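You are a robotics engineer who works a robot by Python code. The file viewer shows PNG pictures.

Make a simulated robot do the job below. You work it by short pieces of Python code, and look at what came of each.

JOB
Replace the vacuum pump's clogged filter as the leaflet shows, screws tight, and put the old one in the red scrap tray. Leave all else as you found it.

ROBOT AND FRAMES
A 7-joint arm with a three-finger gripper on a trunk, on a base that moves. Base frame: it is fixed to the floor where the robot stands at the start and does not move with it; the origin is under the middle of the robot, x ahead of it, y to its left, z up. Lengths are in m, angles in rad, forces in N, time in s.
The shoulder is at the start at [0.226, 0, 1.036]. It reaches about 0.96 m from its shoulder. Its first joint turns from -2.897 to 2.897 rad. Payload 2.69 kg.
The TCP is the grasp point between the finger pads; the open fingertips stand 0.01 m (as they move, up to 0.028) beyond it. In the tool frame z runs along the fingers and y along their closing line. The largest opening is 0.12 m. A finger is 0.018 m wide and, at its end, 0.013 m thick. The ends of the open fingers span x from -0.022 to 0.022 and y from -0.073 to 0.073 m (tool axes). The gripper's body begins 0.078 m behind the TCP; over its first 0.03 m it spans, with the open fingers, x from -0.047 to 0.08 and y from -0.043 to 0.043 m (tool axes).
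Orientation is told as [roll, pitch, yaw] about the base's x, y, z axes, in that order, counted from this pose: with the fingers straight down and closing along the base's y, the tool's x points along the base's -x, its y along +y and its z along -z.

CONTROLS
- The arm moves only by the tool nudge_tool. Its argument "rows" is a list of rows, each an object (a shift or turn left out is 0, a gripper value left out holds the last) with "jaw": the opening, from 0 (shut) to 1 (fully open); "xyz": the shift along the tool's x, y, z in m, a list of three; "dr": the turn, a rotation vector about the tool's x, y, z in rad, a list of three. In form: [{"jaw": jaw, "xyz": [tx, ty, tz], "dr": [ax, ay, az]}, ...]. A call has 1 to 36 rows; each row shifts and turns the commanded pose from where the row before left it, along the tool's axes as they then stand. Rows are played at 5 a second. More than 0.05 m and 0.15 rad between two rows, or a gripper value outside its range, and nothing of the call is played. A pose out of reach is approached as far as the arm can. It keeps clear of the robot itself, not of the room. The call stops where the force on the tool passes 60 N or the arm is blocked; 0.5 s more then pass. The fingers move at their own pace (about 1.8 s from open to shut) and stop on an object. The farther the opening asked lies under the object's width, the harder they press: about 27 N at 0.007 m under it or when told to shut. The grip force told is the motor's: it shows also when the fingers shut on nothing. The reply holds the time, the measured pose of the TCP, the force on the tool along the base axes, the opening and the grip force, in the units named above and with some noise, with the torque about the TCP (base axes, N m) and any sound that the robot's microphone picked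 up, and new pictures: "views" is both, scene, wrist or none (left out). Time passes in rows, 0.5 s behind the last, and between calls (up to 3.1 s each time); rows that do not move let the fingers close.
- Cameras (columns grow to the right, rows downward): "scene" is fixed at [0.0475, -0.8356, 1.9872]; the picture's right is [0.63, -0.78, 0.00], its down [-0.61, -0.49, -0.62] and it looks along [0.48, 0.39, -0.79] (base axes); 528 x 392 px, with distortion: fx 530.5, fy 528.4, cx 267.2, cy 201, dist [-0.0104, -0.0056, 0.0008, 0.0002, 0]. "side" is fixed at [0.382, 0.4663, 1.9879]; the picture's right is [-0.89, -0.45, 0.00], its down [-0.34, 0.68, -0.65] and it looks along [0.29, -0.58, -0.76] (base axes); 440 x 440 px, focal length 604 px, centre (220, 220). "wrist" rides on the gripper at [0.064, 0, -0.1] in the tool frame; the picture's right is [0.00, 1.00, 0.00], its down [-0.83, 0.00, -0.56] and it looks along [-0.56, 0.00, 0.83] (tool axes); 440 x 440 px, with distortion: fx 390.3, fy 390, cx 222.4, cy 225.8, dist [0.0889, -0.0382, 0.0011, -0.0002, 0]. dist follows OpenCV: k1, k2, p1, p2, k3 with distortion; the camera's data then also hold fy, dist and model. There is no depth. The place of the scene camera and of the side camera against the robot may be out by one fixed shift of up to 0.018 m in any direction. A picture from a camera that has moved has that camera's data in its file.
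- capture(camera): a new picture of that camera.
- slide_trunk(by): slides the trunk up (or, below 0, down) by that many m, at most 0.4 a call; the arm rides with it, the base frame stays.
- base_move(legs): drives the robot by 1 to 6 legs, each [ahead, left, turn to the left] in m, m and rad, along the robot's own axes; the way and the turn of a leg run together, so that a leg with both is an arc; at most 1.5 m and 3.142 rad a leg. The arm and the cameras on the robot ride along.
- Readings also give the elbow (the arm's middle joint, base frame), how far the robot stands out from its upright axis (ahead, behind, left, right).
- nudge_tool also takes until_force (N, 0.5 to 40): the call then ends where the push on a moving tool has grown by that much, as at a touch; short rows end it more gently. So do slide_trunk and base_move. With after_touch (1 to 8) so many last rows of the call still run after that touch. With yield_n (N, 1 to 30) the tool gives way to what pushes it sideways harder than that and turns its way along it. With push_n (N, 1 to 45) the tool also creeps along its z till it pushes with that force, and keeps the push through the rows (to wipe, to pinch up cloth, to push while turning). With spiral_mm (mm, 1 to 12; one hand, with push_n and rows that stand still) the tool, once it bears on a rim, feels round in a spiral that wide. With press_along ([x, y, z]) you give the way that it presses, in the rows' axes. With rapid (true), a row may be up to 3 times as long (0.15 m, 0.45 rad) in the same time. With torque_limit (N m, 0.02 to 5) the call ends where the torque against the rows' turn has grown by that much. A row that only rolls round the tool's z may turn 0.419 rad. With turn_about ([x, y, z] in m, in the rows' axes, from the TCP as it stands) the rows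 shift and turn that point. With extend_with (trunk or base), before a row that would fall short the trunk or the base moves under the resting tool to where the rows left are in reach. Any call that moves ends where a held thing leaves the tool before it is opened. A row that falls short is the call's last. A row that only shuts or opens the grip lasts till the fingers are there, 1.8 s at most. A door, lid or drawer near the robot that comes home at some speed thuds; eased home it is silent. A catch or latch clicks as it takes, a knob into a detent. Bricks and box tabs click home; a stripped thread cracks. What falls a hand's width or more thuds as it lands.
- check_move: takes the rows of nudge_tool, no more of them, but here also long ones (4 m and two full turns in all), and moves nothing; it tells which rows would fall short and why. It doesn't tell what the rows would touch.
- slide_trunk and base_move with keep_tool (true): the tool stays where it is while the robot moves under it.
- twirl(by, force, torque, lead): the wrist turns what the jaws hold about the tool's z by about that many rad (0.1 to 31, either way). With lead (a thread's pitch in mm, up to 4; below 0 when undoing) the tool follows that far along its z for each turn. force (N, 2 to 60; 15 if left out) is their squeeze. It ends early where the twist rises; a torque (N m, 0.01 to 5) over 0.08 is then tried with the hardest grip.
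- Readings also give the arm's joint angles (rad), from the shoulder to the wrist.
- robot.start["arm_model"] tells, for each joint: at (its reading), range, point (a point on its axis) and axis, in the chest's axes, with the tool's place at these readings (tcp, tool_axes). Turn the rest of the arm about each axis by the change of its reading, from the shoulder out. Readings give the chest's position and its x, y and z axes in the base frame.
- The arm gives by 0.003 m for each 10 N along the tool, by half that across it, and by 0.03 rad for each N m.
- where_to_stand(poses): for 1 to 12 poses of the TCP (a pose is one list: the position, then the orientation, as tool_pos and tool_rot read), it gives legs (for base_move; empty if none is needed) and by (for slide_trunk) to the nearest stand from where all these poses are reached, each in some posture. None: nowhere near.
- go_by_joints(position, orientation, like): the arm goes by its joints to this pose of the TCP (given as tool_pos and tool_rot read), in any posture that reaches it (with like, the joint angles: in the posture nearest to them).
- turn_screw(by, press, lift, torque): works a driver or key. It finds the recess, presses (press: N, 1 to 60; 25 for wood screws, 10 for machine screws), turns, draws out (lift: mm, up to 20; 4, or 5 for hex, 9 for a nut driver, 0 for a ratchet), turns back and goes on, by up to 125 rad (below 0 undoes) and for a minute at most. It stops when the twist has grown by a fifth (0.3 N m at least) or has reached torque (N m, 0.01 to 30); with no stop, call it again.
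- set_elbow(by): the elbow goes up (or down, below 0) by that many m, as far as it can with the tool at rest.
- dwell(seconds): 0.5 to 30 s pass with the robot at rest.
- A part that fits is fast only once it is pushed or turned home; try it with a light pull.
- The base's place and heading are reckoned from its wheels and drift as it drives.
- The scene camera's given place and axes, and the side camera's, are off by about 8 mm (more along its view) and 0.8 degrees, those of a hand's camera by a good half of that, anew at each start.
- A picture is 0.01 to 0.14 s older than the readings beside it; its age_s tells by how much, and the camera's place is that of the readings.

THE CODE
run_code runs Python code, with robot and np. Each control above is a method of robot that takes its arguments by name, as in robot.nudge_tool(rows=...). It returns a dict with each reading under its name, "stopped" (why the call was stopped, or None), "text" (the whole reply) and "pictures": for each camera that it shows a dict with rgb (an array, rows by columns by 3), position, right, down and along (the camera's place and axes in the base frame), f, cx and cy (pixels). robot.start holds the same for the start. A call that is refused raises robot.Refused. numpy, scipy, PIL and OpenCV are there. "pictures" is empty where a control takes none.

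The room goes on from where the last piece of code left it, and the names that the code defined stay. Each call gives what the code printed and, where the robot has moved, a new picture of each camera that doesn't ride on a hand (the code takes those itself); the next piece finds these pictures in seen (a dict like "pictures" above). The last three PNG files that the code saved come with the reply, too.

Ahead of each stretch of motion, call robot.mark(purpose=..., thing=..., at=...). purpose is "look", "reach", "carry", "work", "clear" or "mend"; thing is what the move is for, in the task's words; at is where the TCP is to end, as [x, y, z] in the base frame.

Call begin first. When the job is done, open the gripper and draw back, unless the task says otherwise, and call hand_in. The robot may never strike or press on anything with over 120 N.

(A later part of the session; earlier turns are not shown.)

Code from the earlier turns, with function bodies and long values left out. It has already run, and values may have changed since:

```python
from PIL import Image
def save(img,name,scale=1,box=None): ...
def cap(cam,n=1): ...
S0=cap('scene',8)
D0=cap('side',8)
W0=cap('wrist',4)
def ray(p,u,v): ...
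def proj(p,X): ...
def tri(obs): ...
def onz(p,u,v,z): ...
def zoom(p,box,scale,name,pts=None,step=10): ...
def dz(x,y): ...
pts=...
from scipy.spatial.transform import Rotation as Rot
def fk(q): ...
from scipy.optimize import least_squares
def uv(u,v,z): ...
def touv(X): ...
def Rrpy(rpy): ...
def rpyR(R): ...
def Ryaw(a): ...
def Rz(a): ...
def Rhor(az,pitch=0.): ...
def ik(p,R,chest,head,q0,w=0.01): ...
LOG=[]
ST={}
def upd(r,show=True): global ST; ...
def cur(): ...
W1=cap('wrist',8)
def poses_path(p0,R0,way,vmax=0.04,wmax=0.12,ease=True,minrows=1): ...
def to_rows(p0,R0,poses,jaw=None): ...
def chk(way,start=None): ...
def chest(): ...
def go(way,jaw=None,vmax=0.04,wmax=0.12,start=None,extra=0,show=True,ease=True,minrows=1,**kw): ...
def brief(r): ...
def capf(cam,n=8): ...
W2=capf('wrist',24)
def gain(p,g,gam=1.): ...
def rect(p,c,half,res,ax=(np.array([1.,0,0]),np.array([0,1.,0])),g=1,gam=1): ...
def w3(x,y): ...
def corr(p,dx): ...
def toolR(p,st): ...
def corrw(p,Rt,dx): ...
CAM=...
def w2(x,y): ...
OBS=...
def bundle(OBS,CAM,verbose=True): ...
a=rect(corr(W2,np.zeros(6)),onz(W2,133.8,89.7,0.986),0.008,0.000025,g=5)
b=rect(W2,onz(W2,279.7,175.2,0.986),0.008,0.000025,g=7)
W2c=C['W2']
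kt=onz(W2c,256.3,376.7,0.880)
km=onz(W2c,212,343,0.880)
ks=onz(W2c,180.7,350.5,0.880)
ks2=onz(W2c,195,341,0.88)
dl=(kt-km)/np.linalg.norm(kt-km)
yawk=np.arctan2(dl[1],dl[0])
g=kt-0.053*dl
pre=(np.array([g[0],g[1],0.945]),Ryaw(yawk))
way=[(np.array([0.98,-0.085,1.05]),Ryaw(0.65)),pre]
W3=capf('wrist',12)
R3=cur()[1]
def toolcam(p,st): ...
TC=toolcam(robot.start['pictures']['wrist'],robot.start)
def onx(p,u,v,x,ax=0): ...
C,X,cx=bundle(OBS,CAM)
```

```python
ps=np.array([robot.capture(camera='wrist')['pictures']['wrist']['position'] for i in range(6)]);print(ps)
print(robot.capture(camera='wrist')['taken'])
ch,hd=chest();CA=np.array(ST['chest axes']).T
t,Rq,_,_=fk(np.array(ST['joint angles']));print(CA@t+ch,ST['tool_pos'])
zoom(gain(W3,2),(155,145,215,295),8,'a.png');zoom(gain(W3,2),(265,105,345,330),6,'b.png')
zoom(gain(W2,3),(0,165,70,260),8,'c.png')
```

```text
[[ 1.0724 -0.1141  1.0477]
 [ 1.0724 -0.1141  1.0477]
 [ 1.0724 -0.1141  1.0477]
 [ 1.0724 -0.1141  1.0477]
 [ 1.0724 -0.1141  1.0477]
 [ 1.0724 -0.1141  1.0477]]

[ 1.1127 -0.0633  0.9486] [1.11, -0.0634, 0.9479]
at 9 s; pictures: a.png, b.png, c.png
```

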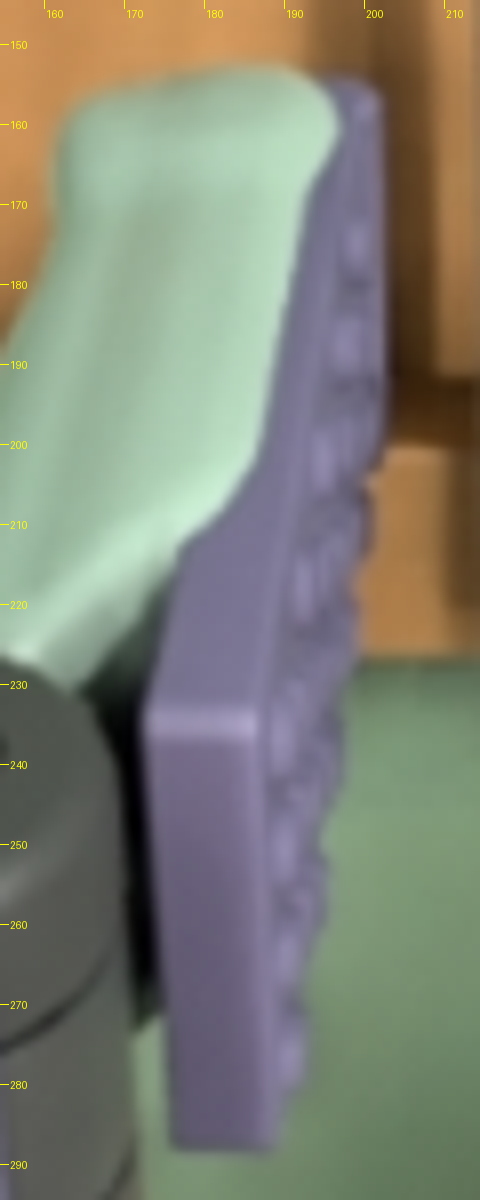

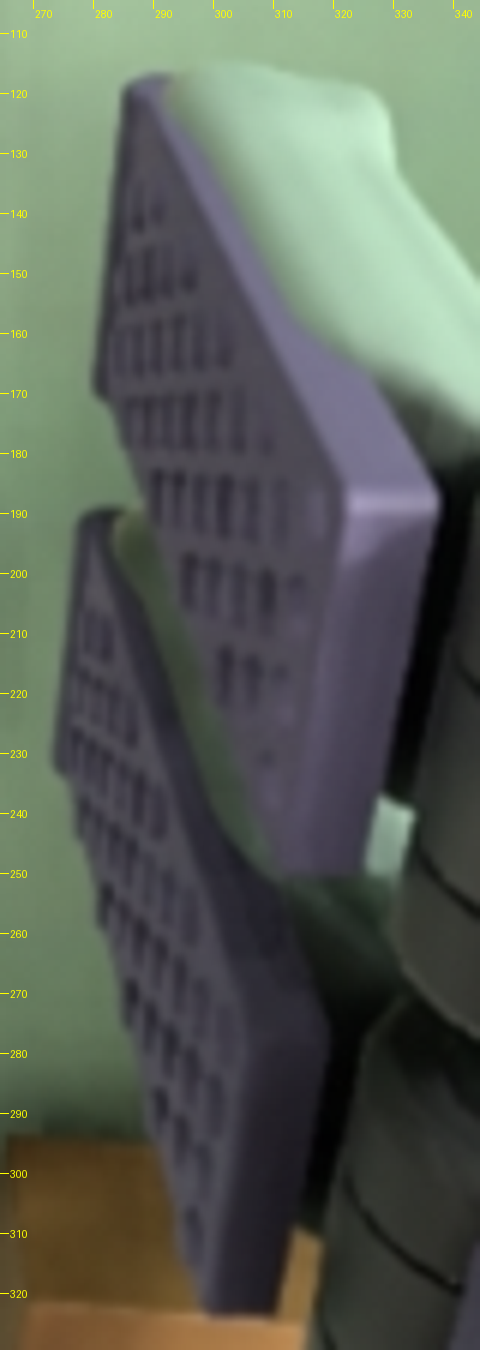

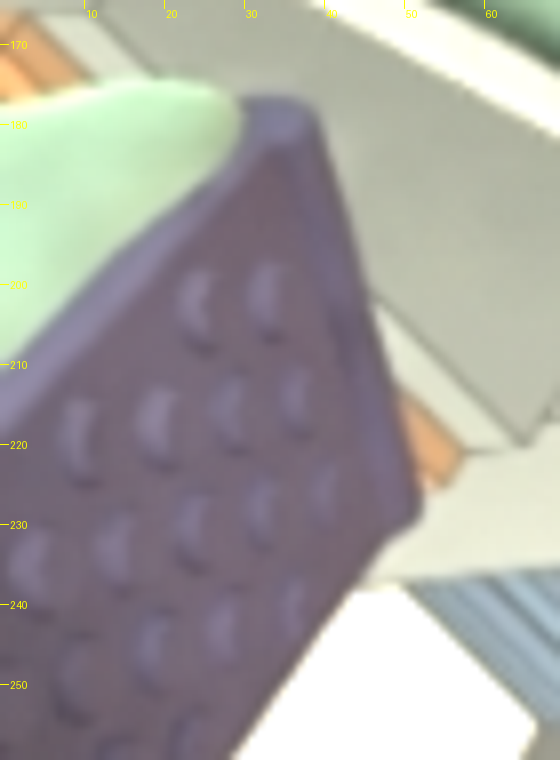

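```python
MOUNT=[]
def camR(p): 
    M=np.stack([p['right'],p['down'],p['along']],1);u,s,vt=np.linalg.svd(M);return u@vt
def addmount(p,st):
    q=toolcam(p,st);MOUNT.append((q['position'],camR(q)))
for p,st in((W0,robot.start),(W1,LOG[0]),(W2,LOG[1]),(W3,LOG[2])): addmount(p,st)
MP=np.array([0.064,0,-0.1]);MR=Rot.from_matrix(np.array([m[1] for m in MOUNT])).mean().as_matrix()
def toolpose(p):
    R=camR(p)@MR.T;return np.array(p['position'])-R@MP,R
def nowpose(): return toolpose(robot.capture(camera='wrist')['pictures']['wrist'])
TC=dict(W3);TC['position']=MP;TC['right'],TC['down'],TC['along']=MR.T
# pad points: (pixel, x, side, group)
PAD=[((202.3,155),.009,-1,'t'),((187.3,234.5),.009,-1,'r'),((188.7,288),-.009,-1,'r'),((285,117.5),.022,1,'t'),((279.8,170),.004,1,'t'),((277.7,189.5),-.004,1,'t'),((273.3,232.5),-.022,1,'t'),
     ((322,188),.022,1,'r'),((310.5,250.5),.004,1,'r'),((298.5,323.5),-.022,1,'r'),((38.7,176.8),.009,-1,'o'),((52.7,229),-.009,-1,'o'),(w2(874,438),-.004,1,'o'),(w2(840,527),-.022,1,'o')]
def bundle(OBS,CAM,verbose=True,only=None):
    names=list(OBS);X0=np.array([tri([(CAM[c][0],*o) for c,o in OBS[n].items()])[0] for n in names])
    def cams(x):
        out={}
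        for c,(p,Rt) in CAM.items():
            if c=='S': out[c]=corr(p,np.r_[x[0:3]+x[18:21],x[3:6]])
            elif c=='D': out[c]=corr(p,np.r_[x[6:9]+x[18:21],x[9:12]])
            else:
                out[c]=corrw(p,Rt,x[12:18])
                if c=='W0': out[c]=corr(out[c],np.r_[x[21:23],0,0,0,0])
        return out
    sig=np.r_[[.005]*3,[.009]*3,[.005]*3,[.009]*3,[.0035]*3,[.006]*3,[.009]*3,[.005]*2,.0007,.001,.003,.003,.001,.001]
    N=len(sig)
    def f(x):
        C=cams(x);X=x[N:].reshape(-1,3);r=[x[:N]/sig]
        for i,n in enumerate(names):
            for c,o in OBS[n].items(): r.append((proj(C[c],X[i])[0]-np.array(o))/(0.5 if c in'SD' else 1.0))
        G={'t':(0.0135+x[23],0.0275+x[24]),'r':(0.0155+x[25],-0.02+x[26]),'o':(0.0603+x[27],0.0095+x[28])}
        tc=corr(TC,x[12:18])
        for px,xx,s,g_ in PAD: r.append((proj(tc,[xx,s*G[g_][0],G[g_][1]])[0]-np.array(px))/1.0)
        return np.concatenate(r)
    s=least_squares(f,np.r_[np.zeros(N),X0.ravel()],x_scale=1e-3,loss='soft_l1')
    C=cams(s.x);X=dict(zip(names,s.x[N:].reshape(-1,3)))
    if verbose:
        print('wrist',s.x[12:18],'pad',s.x[23:N],'cost',s.cost);print('pad res',np.round(s.fun[-2*len(PAD):],1))
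        for n in (only or names): print(n,X[n],{c:np.round(proj(C[c],X[n])[0]-o,1).tolist() for c,o in OBS[n].items()})
    return C,X,s.x[:N]
C,X,cx=bundle(OBS,CAM)
WC=cx[12:18].copy()
def wc(p): return corrw(p,toolpose(p)[1],WC)
print(nowpose()[0],rpyR(nowpose()[1]))
```

```text
wrist [-0.0004 -0.0076  0.0034 -0.0013 -0.0028 -0.01  ] pad [-0.0001 -0.     -0.0001  0.001   0.0009 -0.0004] cost 18.707057845234452
pad res [ 0.2  0.4 -0.5 -1.   0.5  0.5  0.4  0.9  0.  -0.4 -0.1  0.4 -0.  -1.6 -0.  -0.5  0.2  0.7 -0.2  0.  -0.2  1.  -0.  -1.1 -0.3  0.2 -0.2 -0.1]
base rivet near right [ 0.7535 -0.1792  0.8755] {'S': [-0.0, -0.1], 'D': [-0.0, -0.1], 'W0': [-0.0, -0.3]}
base rivet near left [0.8479 0.0861 0.8744] {'S': [0.1, -0.1], 'D': [0.1, 0.1]}
screw R [ 0.81   -0.1809  0.9856] {'S': [0.3, 0.1], 'D': [0.1, -0.3], 'W2': [0.4, -0.0]}
pin R [ 0.7943 -0.1753  0.9814] {'S': [-0.0, 0.3], 'D': [0.0, -0.4], 'W2': [0.2, 0.1]}
cover corner near R [ 0.7797 -0.1826  0.9794] {'S': [0.1, -0.3], 'D': [0.1, 0.3], 'W2': [-0.1, 0.0]}
cover corner far R [ 0.8319 -0.2007  0.981 ] {'S': [-0.1, 0.1], 'D': [0.1, -0.1], 'W2': [0.0, 0.1]}
cover corner near L [ 0.8132 -0.0855  0.9814] {'S': [0.3, 0.1], 'D': [0.1, 0.0], 'W2': [0.2, 0.1]}
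brass plug [ 0.8744 -0.0874  0.9706] {'S': [0.1, 0.4], 'D': [-0.1, -0.2], 'W2': [0.3, 0.0]}
key long end [ 1.1453 -0.0271  0.8774] {'S': [-0.1, 0.2], 'D': [-0.4, -0.1], 'W2': [-0.1, 0.4], 'W3': [0.1, -0.3]}
key short end [ 1.1188 -0.121   0.877 ] {'S': [-0.7, -0.0], 'D': [0.3, 0.5], 'W2': [0.3, 0.5], 'W3': [-0.4, -0.1]}
lid knob [ 0.702  -0.506   0.8767] {'S': [-0.3, -0.0], 'D': [0.1, -0.0], 'W1': [-0.3, 0.1], 'W0': [0.1, 0.1]}
leaflet TL [ 1.0849 -0.26    1.127 ] {'S': [0.1, -0.2], 'D': [0.1, 0.1]}
leaflet TR [ 0.9169 -0.6452  1.128 ] {'S': [0.1, -0.1], 'D': [0.1, 0.1]}
leaflet BL [ 0.9469 -0.2002  0.8653] {'S': [-0.1, -0.0], 'D': [-0.4, -0.3], 'W2': [0.0, -0.9]}
leaflet BR [ 0.7791 -0.586   0.8674] {'S': [-0.3, -0.3], 'D': [-0.0, 0.2], 'W1': [-1.0, -0.0]}
block hole [ 0.9324 -0.8067  0.8802] {'S': [0.0, -0.0], 'D': [0.0, 0.0]}
screw L [ 0.8367 -0.1051  0.9853] {'D': [0.1, 0.1], 'W2': [-0.0, 0.1]}
pin L [ 0.8511 -0.1104  0.9804] {'D': [-0.0, -0.0], 'W2': [0.0, -0.1]}
rivet far right [ 0.8522 -0.2143  0.8754] {'S': [0.0, 0.1], 'W0': [0.1, 0.1]}
block h1 [ 0.974  -0.7879  0.8775] {'S': [0.0, -0.0], 'W1': [-0.0, -0.1]}
leaf back [ 0.9571 -0.6609  0.8634] {'S': [-0.0, 0.1], 'W1': [0.0, 0.2]}
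rest c1 [ 1.0771 -0.0974  0.8725] {'S': [0.2, -0.1], 'D': [-0.4, -0.1], 'W2': [0.2, -0.5], 'W3': [0.1, -0.1]}
rest c2 [ 1.1248 -0.1313  0.8738] {'W2': [0.6, 0.2], 'W3': [-0.2, -0.1], 'D': [0.1, 0.1]}
rest c3 [ 1.1343 -0.0166  0.8732] {'W2': [-0.0, 0.4], 'W3': [0.0, -0.1], 'D': [-0.0, 0.1]}
mark5 [ 1.1181 -0.0654  0.8789] {'W2': [-0.1, -0.0], 'W3': [0.0, 0.0]}
[ 1.1106 -0.0629  0.9476] [-0.0022  0.0008  0.9333]
at 9 s; pictures: none, as the robot has not moved
```

```python
W3c=wc(W3)
kt=onz(W3c,221,226.5,0.8775);kb=onz(W3c,220,60,0.8765);dl=(kt-kb);dl[2]=0;dl/=np.linalg.norm(dl);yawk=np.arctan2(dl[1],dl[0])
print(kt,kb,yawk)
for n,px in {'near bar inner':w3(720,163),'far bar inner':w3(720,602),'short outer':w3(500,56),'short tip':w3(400,78)}.items(): print(n,(kt-onz(W3c,*px,0.8735 if 'bar' in n else .8765))@dl)
kk=onz(W3c,*w3(400,78),.8765)-kt;print('short len',np.linalg.norm(kk-(kk@dl)*dl))
KEY0=dict(tip=kt.copy(),dl=dl.copy(),yaw=yawk)
g=kt-0.051*dl;g[2]=0.897
r=go([(g,Ryaw(yawk))],start=nowpose(),vmax=0.02)
W4=capf('wrist',6);addmount(W4,ST)
p,R=nowpose();print(p,rpyR(R),p-g)
zoom(gain(W4,1.5),(0,0,440,440),2,'a.png',step=50,pts=proj(wc(W4),[kt,kb,p+R@[0,0,0.0275]]))
```

```text
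[ 1.1451 -0.0275  0.8775] [ 1.0989 -0.0921  0.8765] 0.9500218666106869
near bar inner 0.08109479573658658
far bar inner 0.01322895481544266
short outer 0.09382894401654192
short tip 0.09133017016090897
short len 0.032889360742891664
t 9.9 pos [1.1152, -0.0708, 0.8962] rot [-0.003, 0.001, 0.949] F [-0.1, -0.3, -0.4] T [0.0, -0.01, 0.02] w 0.0264 g 0.0
  q [-0.965, 1.78, 1.611, 1.169, -1.778, -1.614, -1.154] elbow [0.7546, -0.0302, 1.1099] chest [0.428, -0.3025, 1.0358] stopped None {"joints allow a turn about the tool's z of": [4.014, -1.92]}
  err [-0.2 -1.8 -0.8] mm [-0.0026 -0.0019 -0.001 ] 4 rows
[ 1.1143 -0.0706  0.8958] [-0.003  -0.0007  0.9542] [-0.0011 -0.0016 -0.0012]
at 10 s; pictures: scene, side, a.png
```

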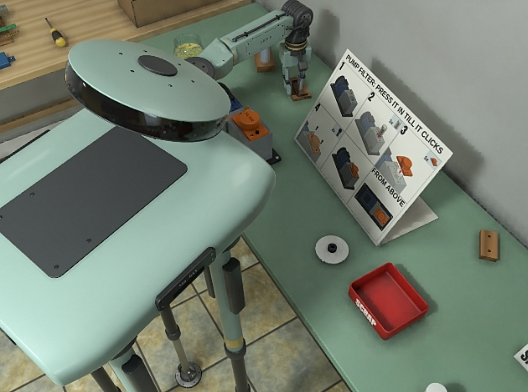

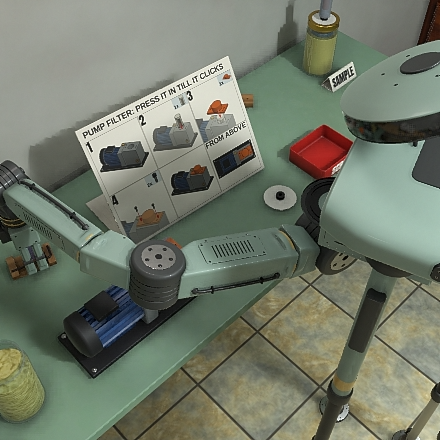

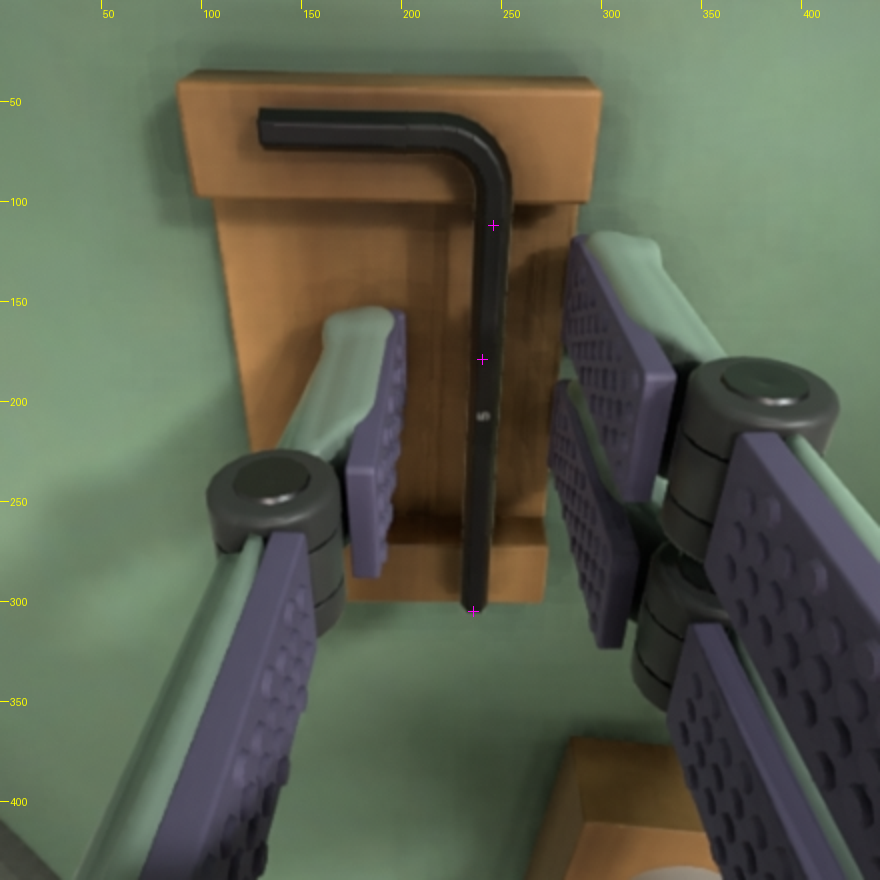

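```python
KEY0['grip']=nowpose()
r=upd(robot.nudge_tool(rows=[{'jaw':0.0}]),False);brief(r)
W5=capf('wrist',4);addmount(W5,ST)
zoom(gain(W5,1.5),(0,0,440,440),2,'a.png',step=50)
if 0.001<r['gripper_width']<0.008:
    robot.mark(purpose='carry',thing='hex key',at=[1.07,-0.04,0.97])
    p,R=nowpose()
    r=go([(p+[0,0,0.035],R)],start=(p,R),vmax=0.02)
    W6=capf('wrist',8);addmount(W6,ST)
    zoom(gain(W6,1.5),(0,0,440,440),3,'b.png',step=50)
```

```text
t 10.9 pos [1.1152, -0.0709, 0.8963] rot [-0.003, 0.001, 0.949] F [-1.0, 0.6, -0.1] T [0.02, 0.0, -0.01] w 0.0058 g 25.7
  q [-0.965, 1.78, 1.611, 1.169, -1.78, -1.614, -1.154] elbow [0.7546, -0.0302, 1.1099] chest [0.428, -0.3025, 1.0358] stopped None {'mean force': [-0.29, -0.22, -0.14], "joints allow a turn about the tool's z of": [4.014, -1.92]}
t 11.8 pos [1.1156, -0.0713, 0.9325] rot [-0.003, 0.001, 0.949] F [-0.7, 0.0, 0.3] T [0.01, -0.04, -0.02] w 0.0058 g 25.8
  q [-0.951, 1.827, 1.592, 1.131, -1.813, -1.658, -1.136] elbow [0.7574, -0.0376, 1.1283] chest [0.4279, -0.3026, 1.0364] stopped None {"joints allow a turn about the tool's z of": [4.014, -1.92]}
  err [ 1.3 -0.6  1.6] mm [-0.0012  0.0011 -0.0053] 3 rows
at 12 s; pictures: scene, side, a.png, b.png
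```

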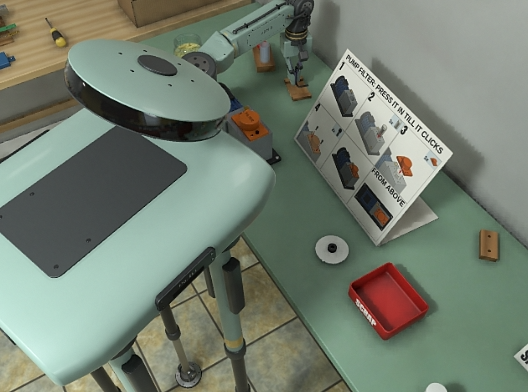

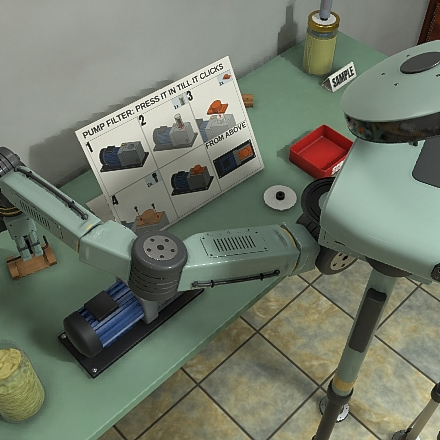

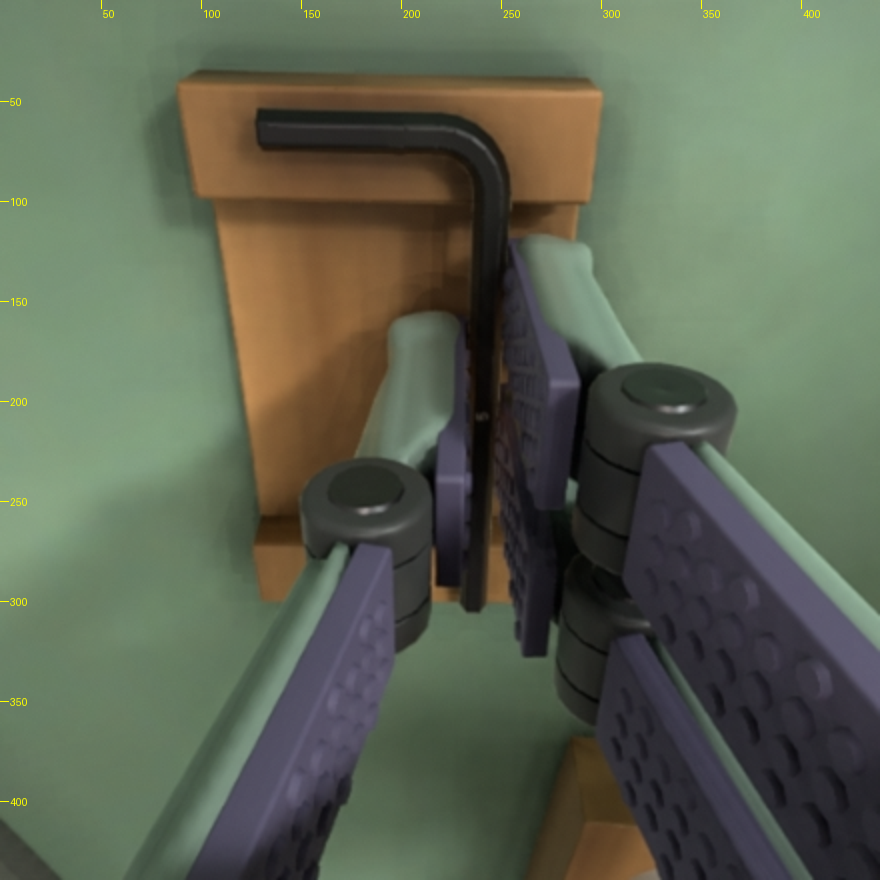

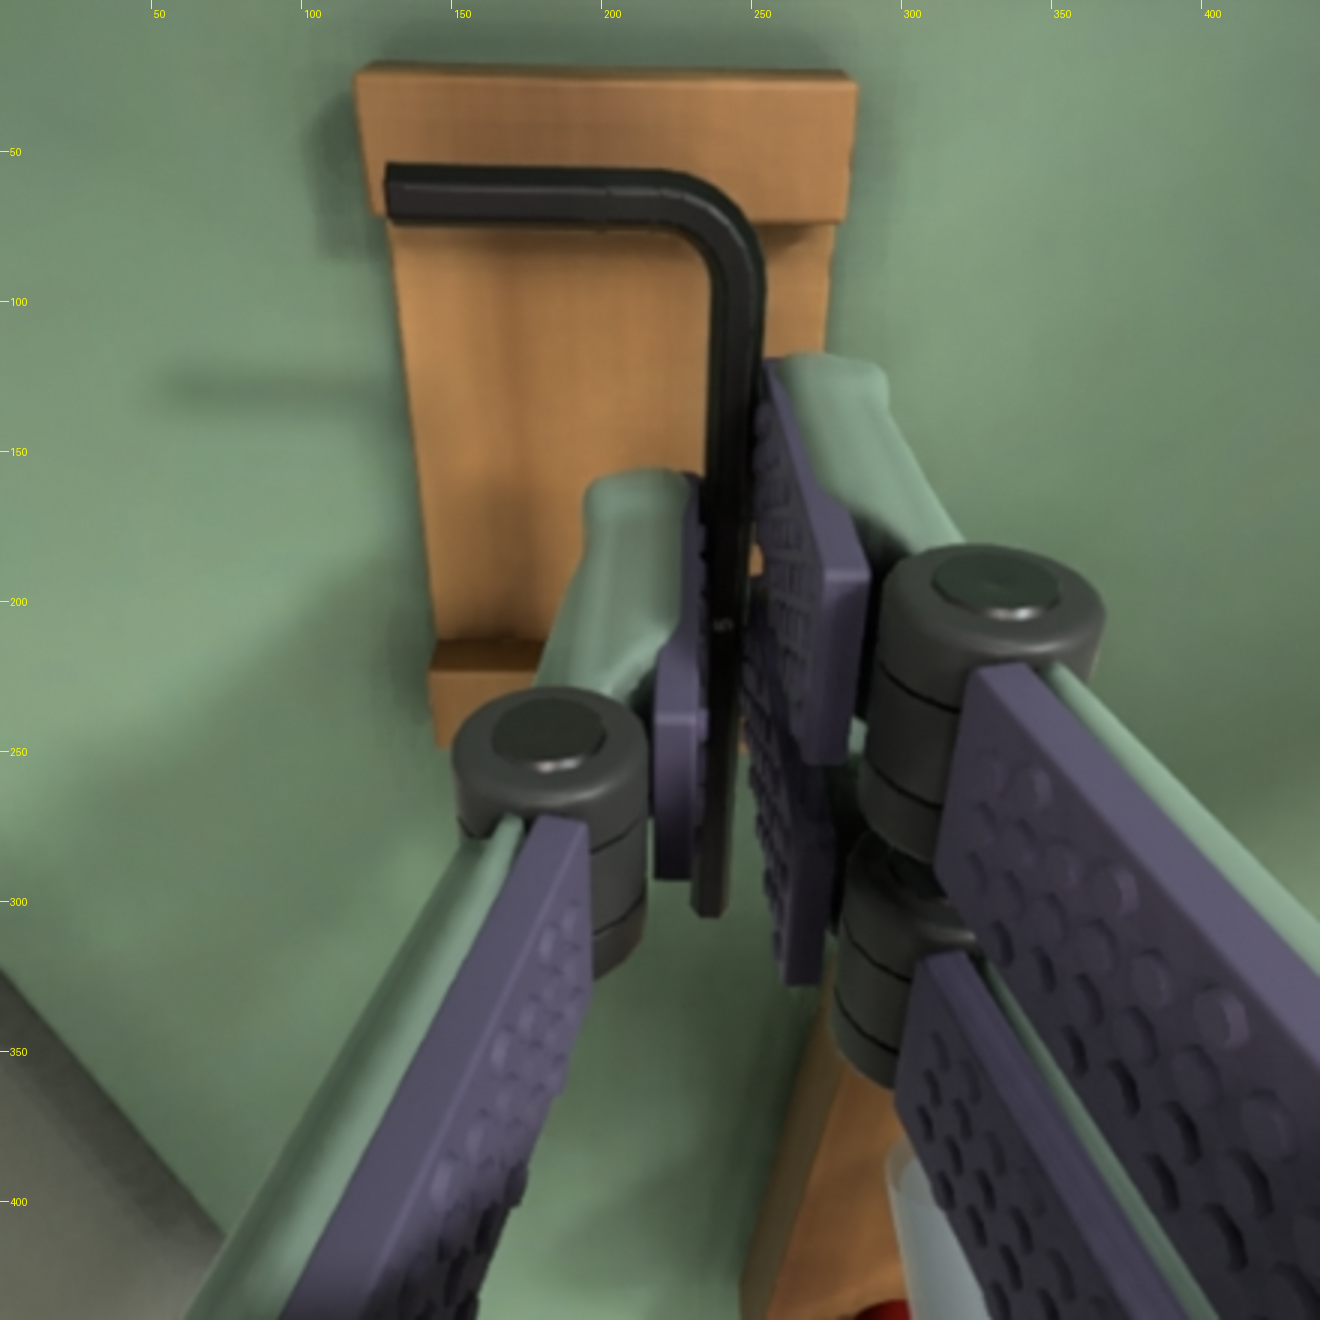

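```python
pg,Rg=KEY0['grip']
TC6=corr(TC,WC)
tipA=Rg.T@(np.r_[KEY0['tip'][:2],0.8762]-pg);print('tip tool',tipA, onx(TC6,235.7,304.5,tipA[2]-0.002,2), onx(TC6,245,110,tipA[2],2),onx(TC6,128.5,64,tipA[2],2))
sL=X['screw L'].copy();sR=X['screw R'].copy()
def simpath(ps,q=None,show=3):
    ch,hd=chest();q=np.array(ST['joint angles']) if q is None else q
    for i,(p,R) in enumerate(ps):
        q,e=ik(p,R,ch,hd,q,0.05)
        if i%show==0 or i==len(ps)-1:
            P=fk(q)[2];print(i,np.round(q,2),round(e,3),'elb',np.round(touv(Rz(hd)@P[3]+ch),3),'wr',np.round(touv(Rz(hd)@P[5]+ch),3),'tcp',np.round(touv(p),3))
    return q
az=np.radians(-57);RH=Rhor(az)
pH=sL+[0,0,0.03]-RH@tipA
p,R=nowpose()
def slerp(R0,R1,s): return Rot.from_rotvec(Rot.from_matrix(R1@R0.T).as_rotvec()*s).as_matrix()@R0
way=[(np.array([1.04,-0.06,1.03]),slerp(R,RH,0.1)),(np.array([0.88,-0.075,1.10]),slerp(R,RH,0.5)),(pH+[0,0,0.015],slerp(R,RH,0.88)),(pH,RH)]
ps=poses_path(p,R,way);print(len(ps))
simpath(ps,show=2)
print(robot.check_move(rows=to_rows(p,R,ps))['text'])
for n,(a,b) in {'box c1':((219,102.5),dz(795,800)),'box c2':((233.7,96.5),dz(948,680)),'jar rim':((188,40),None)}.items():
    if b: X_,e=tri([(C['S'],*a),(C['D'],*b)]);print(n,touv(X_))
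```

```text
tip tool [-0.053  -0.0001  0.0197] [-0.0518 -0.0004  0.0177] [ 0.027  -0.0002  0.0197] [ 0.0391 -0.0331  0.0197]
19
0 [-0.98  1.84  1.57  1.15 -1.84 -1.68 -1.15] 0.0 elb [0.716 0.221 1.134] wr [1.062 0.312 1.183] tcp [1.064 0.307 0.948]
2 [-1.11  1.9   1.46  1.21 -1.97 -1.76 -1.19] 0.0 elb [0.673 0.225 1.158] wr [1.01  0.325 1.244] tcp [1.02  0.299 1.01 ]
4 [-1.27  1.9   1.34  1.3  -2.14 -1.8  -1.3 ] 0.0 elb [0.618 0.231 1.162] wr [0.943 0.343 1.276] tcp [0.97  0.281 1.05 ]
6 [-1.45  1.86  1.24  1.42 -2.32 -1.8  -1.45] 0.0 elb [0.557 0.233 1.151] wr [0.869 0.357 1.286] tcp [0.918 0.258 1.078]
8 [-1.61  1.79  1.17  1.53 -2.49 -1.76 -1.58] 0.0 elb [0.499 0.227 1.13 ] wr [0.799 0.365 1.278] tcp [0.874 0.236 1.096]
10 [-1.73  1.7   1.14  1.64 -2.61 -1.68 -1.69] 0.0 elb [0.454 0.218 1.098] wr [0.745 0.372 1.249] tcp [0.846 0.22  1.1  ]
12 [-1.85  1.6   1.15  1.74 -2.7  -1.57 -1.79] 0.0 elb [0.414 0.202 1.06 ] wr [0.698 0.37  1.208] tcp [0.826 0.207 1.096]
14 [-1.97  1.49  1.18  1.85 -2.78 -1.45 -1.86] 0.0 elb [0.38  0.18  1.019] wr [0.659 0.362 1.161] tcp [0.812 0.197 1.09 ]
16 [-2.06  1.38  1.23  1.94 -2.83 -1.32 -1.93] 0.0 elb [0.358 0.157 0.979] wr [0.634 0.35  1.111] tcp [0.808 0.194 1.081]
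18 [-2.13  1.29  1.3   2.01 -2.85 -1.21 -1.96] 0.0 elb [0.346 0.135 0.946] wr [0.621 0.337 1.068] tcp [0.808 0.194 1.068]
every row is in reach
box c1 [0.8169 0.3064 0.9363]
box c2 [0.8264 0.2644 0.9656]
at 12 s; pictures: scene, side
```

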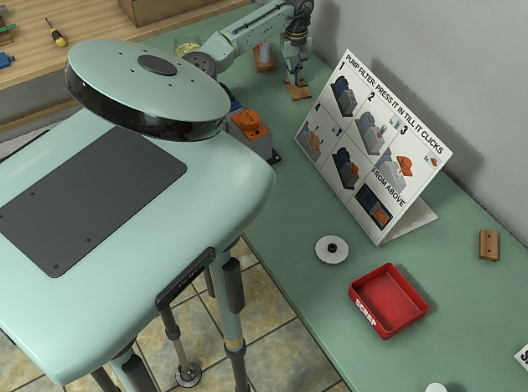

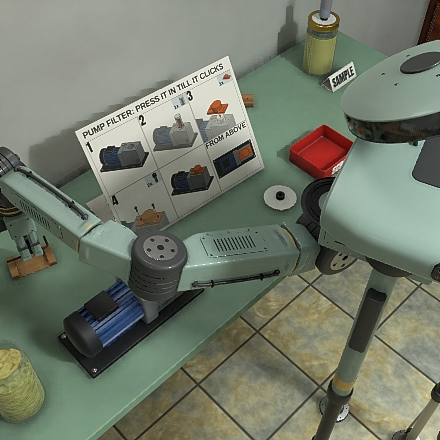

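```python
robot.mark(purpose='carry',thing='hex key',at=[float(x) for x in pH])
r=go(way,start=(p,R))
W7=capf('wrist',12);addmount(W7,ST)
p,R=nowpose();print(p-pH,Rot.from_matrix(R@RH.T).as_rotvec())
zoom(gain(W7,1.5),(0,0,440,440),3,'a.png',step=50,pts=proj(wc(W7),[sL,sR,p+R@tipA]))
```

```text
t 16.0 pos [0.8277, -0.0893, 1.0673] rot [-0.656, 1.565, 1.489] F [-0.2, 0.7, -0.9] T [-0.03, -0.01, -0.02] w 0.0066 g 26.4
  q [-1.984, 1.004, 1.037, 2.007, -2.553, -1.342, -2.253] elbow [0.4297, -0.0036, 0.8592] chest [0.4269, -0.3023, 1.0363] stopped None {"joints allow a turn about the tool's z of": [5.76, -0.873]}
  err [ 1.8 -0.6 -1. ] mm [ 0.0058 -0.0005 -0.0018] 19 rows
[ 0.001 -0.     0.   ] [ 0.0072  0.0005 -0.0007]
at 16 s; pictures: scene, side, a.png
```

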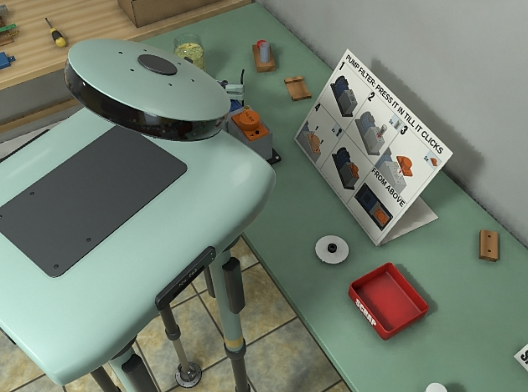

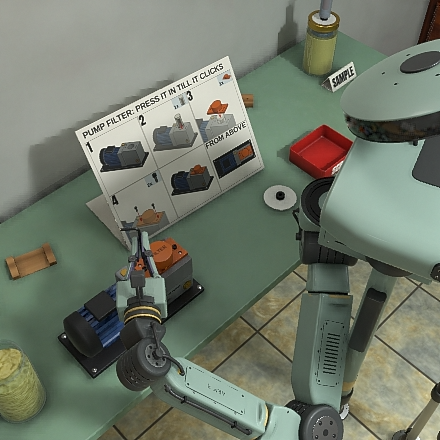

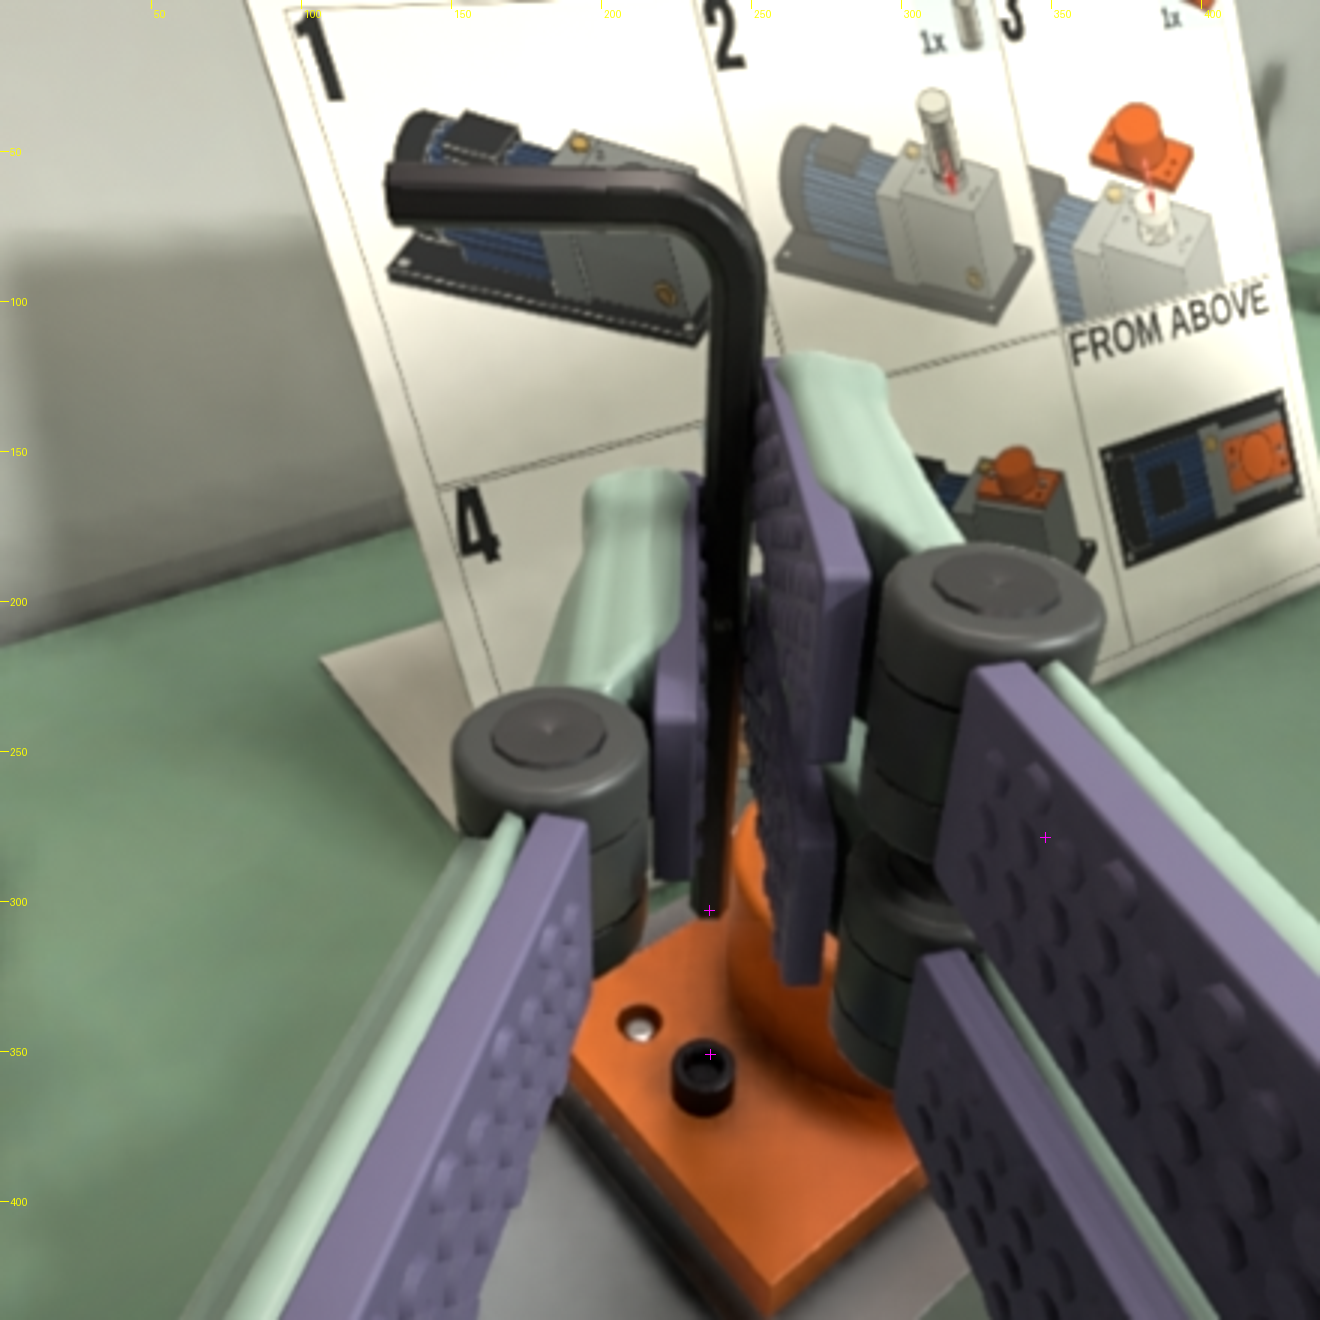

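```python
zoom(gain(W7,4),(195,290,265,380),14,'a.png',step=5)
zoom(gain(W7,1.0),(280,0,400,80),10,'b.png')
zoom(gain(W4,2.0),(205,255,280,315),14,'c.png',step=5)
```

```text
at 16 s; pictures: a.png, b.png, c.png
```

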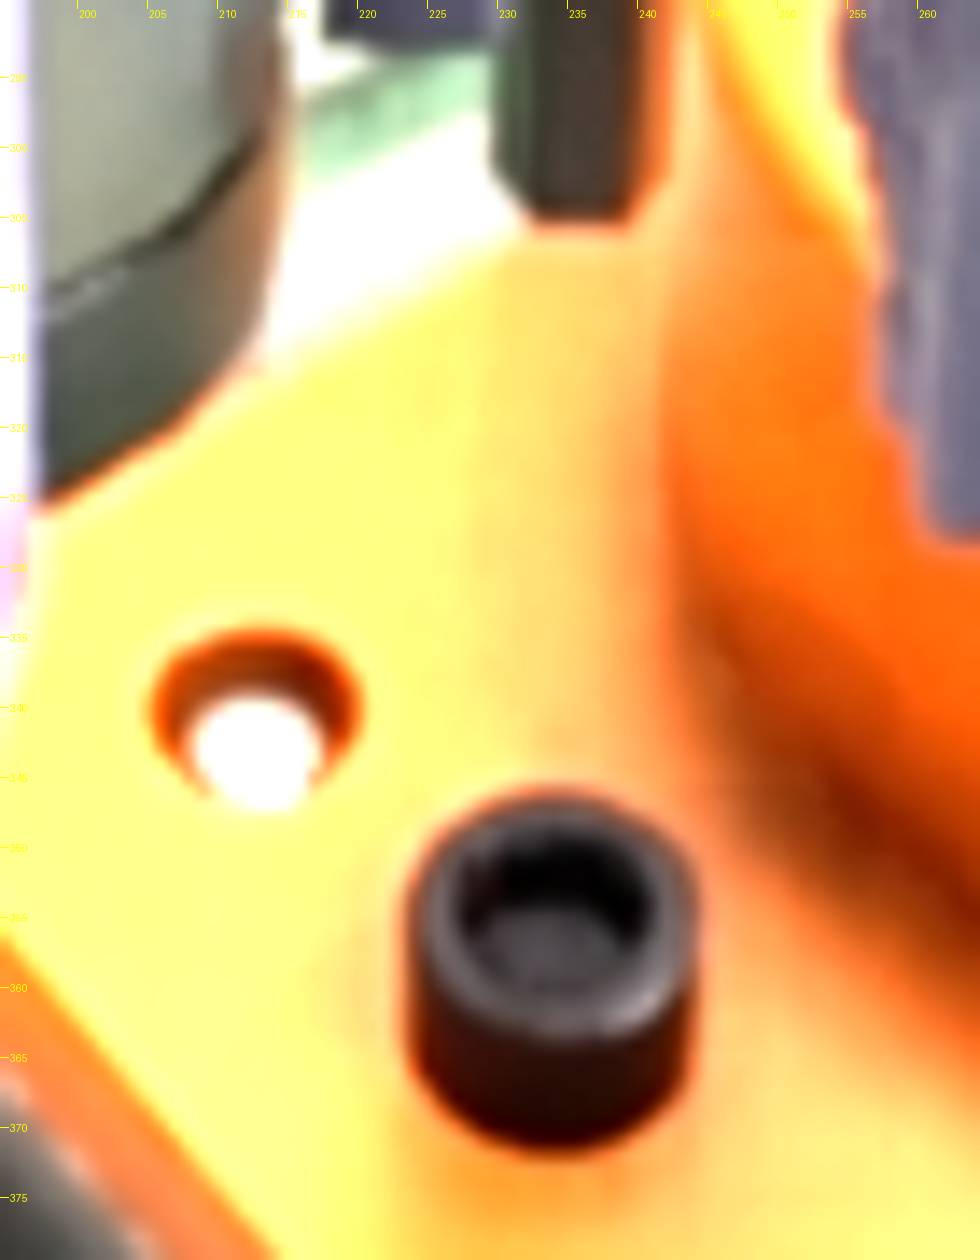

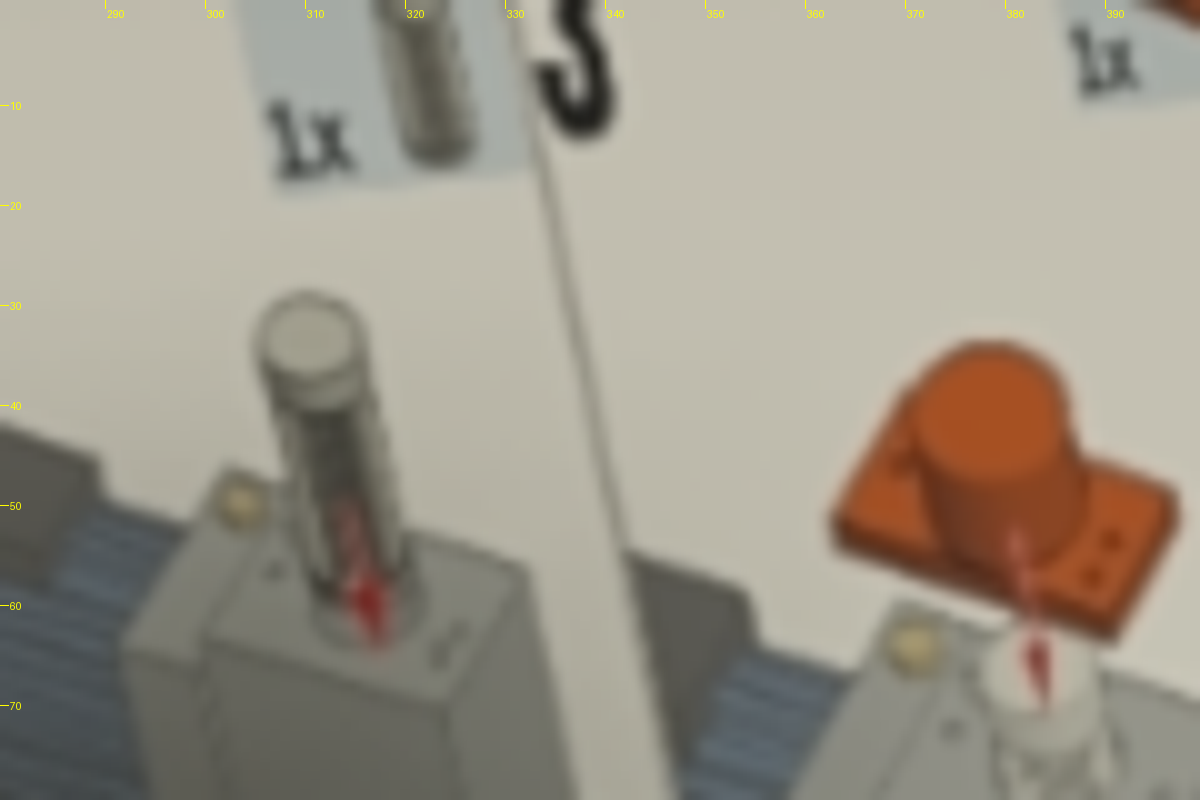

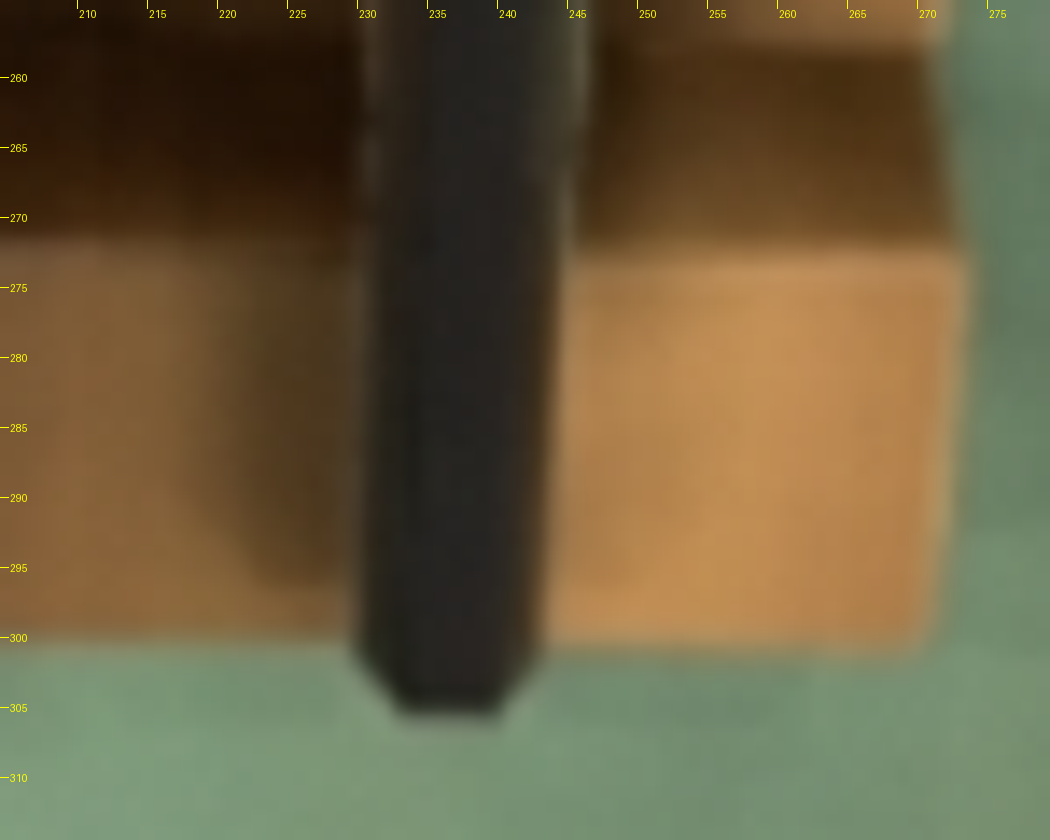

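```python
MR=Rot.from_matrix(np.array([m[1] for m in MOUNT])).mean().as_matrix();print(np.mean([m[0] for m in MOUNT],0),MR.T)
TC['right'],TC['down'],TC['along']=MR.T
for n,p_ in {'W0':W0,'W1':W1,'W2':W2,'W3':W3,'W4':W4,'W7':W7}.items(): CAM[n]=(p_,toolpose(p_)[1])
OBS['screw L']['W7']=(234.0,354.8);OBS['pin L']['W7']=(212.7,340.7);OBS['cover corner near L']['W7']=w3(770,1279)
OBS['key long end']['W4']=(236.3,301.7);OBS['key long end']['W3']=(221,225);OBS['key short end']['W4']=w2(258,128);OBS['rest c3']['W4']=(270.8,301.3);OBS['mark5']['W4']=w2(483,416)
OBS['rest c1']['W4']=w2(601,92);OBS['rest c2']['W4']=w2(177,82)
OBS['leaf back L']={'D':(85.5,203.5),'W7':w3(319,659)}
C,X,cx=bundle(OBS,CAM,only=['screw L','screw R','pin L','cover corner near L','key long end','key short end','rest c1','rest c2','rest c3','mark5','leaf back L','leaflet BL'])
WC=cx[12:18].copy();TC6=corr(TC,WC)
pg,Rg=toolpose(W4);tipA=Rg.T@(X['key long end']-pg);print(tipA,proj(TC6,tipA),Rg.T@(X['key short end']-pg))
p,R=nowpose();sL=X['screw L'].copy();print('screw in tool',R.T@(sL-p))
a=rect(wc(W7),sL,0.008,0.000025,g=5);b=rect(wc(W2),sL,0.008,0.000025,g=7)
Image.fromarray(np.hstack([a,b])).save('a.png')
```

```text
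[ 0.0642  0.0003 -0.1   ] [[ 0.0054  1.     -0.0004]
 [-0.8306  0.0042 -0.5569]
 [-0.5569  0.0034  0.8306]]
wrist [-0.0013 -0.0078  0.0034 -0.0025  0.0019 -0.0101] pad [-0.0001 -0.0006 -0.0003  0.0006  0.0004 -0.0008] cost 25.431724815092103
pad res [ 0.   0.1 -0.3 -1.6  0.6  0.6  0.5  0.4 -0.  -0.5 -0.2  0.5 -0.2 -1.1  0.2 -1.6  0.2  0.4 -0.4  0.6 -0.5  0.2 -0.4 -1.2 -0.6  0.2 -0.6  0.2]
screw L [ 0.8376 -0.1046  0.9832] {'D': [0.0, 0.1], 'W2': [-0.1, 0.2], 'W7': [0.1, 0.1]}
screw R [ 0.8107 -0.181   0.9833] {'S': [0.4, 0.2], 'D': [0.3, -0.5], 'W2': [0.6, 0.0]}
pin L [ 0.8525 -0.1098  0.9775] {'D': [-0.3, 0.1], 'W2': [-0.1, 0.2], 'W7': [0.5, 0.1]}
cover corner near L [ 0.8145 -0.0844  0.9786] {'S': [0.2, -0.0], 'D': [-0.2, 0.3], 'W2': [-0.1, 0.9], 'W7': [0.9, 0.2]}
key long end [ 1.1454 -0.0269  0.8746] {'S': [-0.2, 0.2], 'D': [-0.1, -0.1], 'W2': [-0.2, 0.0], 'W3': [0.1, -0.1], 'W4': [-0.1, 0.1]}
key short end [ 1.1195 -0.1211  0.8738] {'S': [-0.6, 0.0], 'D': [0.5, 0.4], 'W2': [0.0, 0.2], 'W3': [-1.0, -0.5], 'W4': [0.2, 0.5]}
rest c1 [ 1.0772 -0.097   0.87  ] {'S': [0.1, -0.2], 'D': [-0.2, -0.1], 'W2': [0.2, -0.7], 'W3': [-0.3, -0.0], 'W4': [0.2, 0.0]}
rest c2 [ 1.1258 -0.1317  0.8704] {'W2': [0.1, -0.1], 'W3': [-0.9, -0.5], 'D': [0.2, -0.0], 'W4': [0.5, 0.5]}
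rest c3 [ 1.1349 -0.0158  0.871 ] {'W2': [0.3, 0.8], 'W3': [-0.3, -0.4], 'D': [-0.1, 0.1], 'W4': [0.2, -0.0]}
mark5 [ 1.1185 -0.0647  0.8762] {'W2': [0.3, -0.1], 'W3': [0.1, -0.4], 'W4': [-0.1, 0.3]}
leaf back L [ 1.121  -0.2725  0.8637] {'D': [-0.5, 0.3], 'W7': [1.2, -0.4]}
leaflet BL [ 0.9473 -0.2001  0.8627] {'S': [-0.0, -0.0], 'D': [-0.4, -0.4], 'W2': [0.2, -0.9]}
[-0.0538  0.0001  0.0212] [[236.2155 301.8229]] [ 0.038  -0.0334  0.0221]
screw in tool [-0.0851  0.0002  0.0195]
at 16 s; pictures: a.png
```

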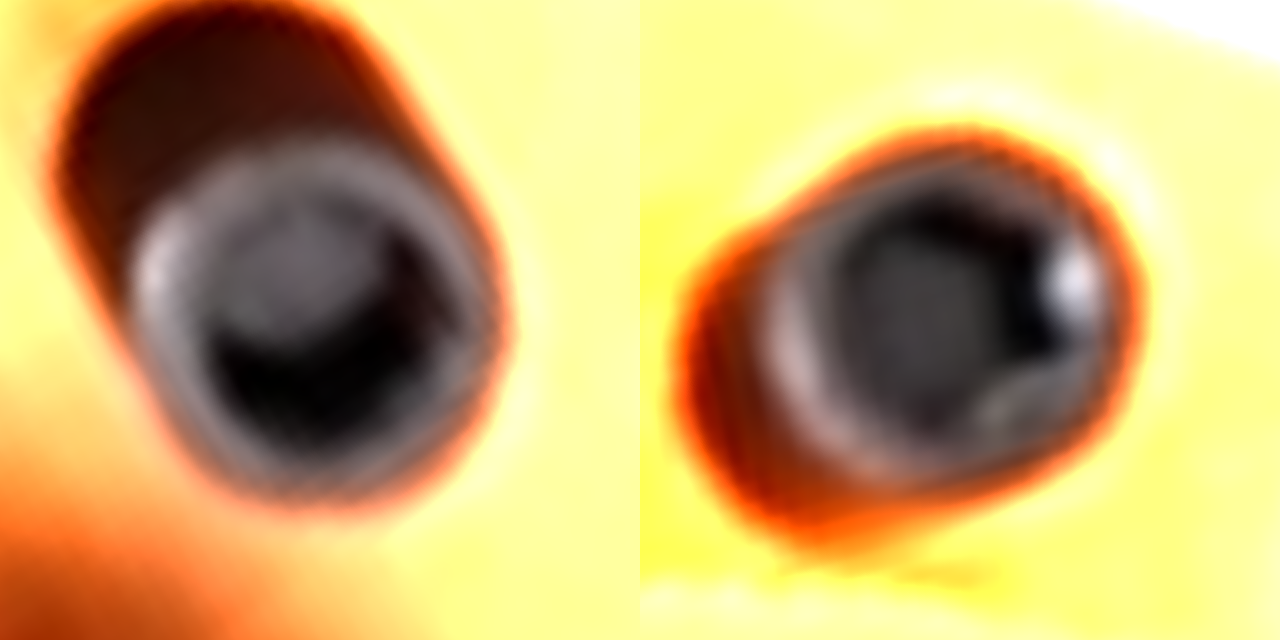

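```python
robot.mark(purpose='carry',thing='hex key',at=[float(x) for x in sL-[0,0,0.003]-RH@tipA])
tgt=sL+[0,0,0.004]-RH@tipA
r=go([(tgt,RH)],start=(p,R),vmax=0.012,extra=2)
W8=capf('wrist',12);addmount(W8,ST)
p,R=nowpose();print(p-tgt,Rot.from_matrix(R@RH.T).as_rotvec(),'screw-tip',R.T@(sL-p)-tipA)
zoom(gain(W8,4),(205,280,265,340),16,'a.png',step=5,pts=proj(wc(W8),[sL,p+R@tipA]))
```

```text
t 17.2 pos [0.8245, -0.0869, 1.0397] rot [2.14, 1.568, -2.0] F [-0.2, 0.1, -0.4] T [0.01, 0.04, -0.01] w 0.0066 g 26.0
  q [-2.011, 0.944, 1.077, 2.004, -2.519, -1.377, -2.224] elbow [0.4248, -0.018, 0.8405] chest [0.4267, -0.3023, 1.0363] stopped None {'mean force': [0.05, 0.41, -0.49], "joints allow a turn about the tool's z of": [5.585, -0.698]}
  err [-1.6 -0.1 -1.3] mm [-0.0025  0.0012 -0.0036] 6 rows
[-0.0003  0.0001 -0.0001] [-0.0032 -0.0016 -0.0016] screw-tip [-0.004  -0.0002  0.    ]
at 17 s; pictures: scene, side, a.png
```

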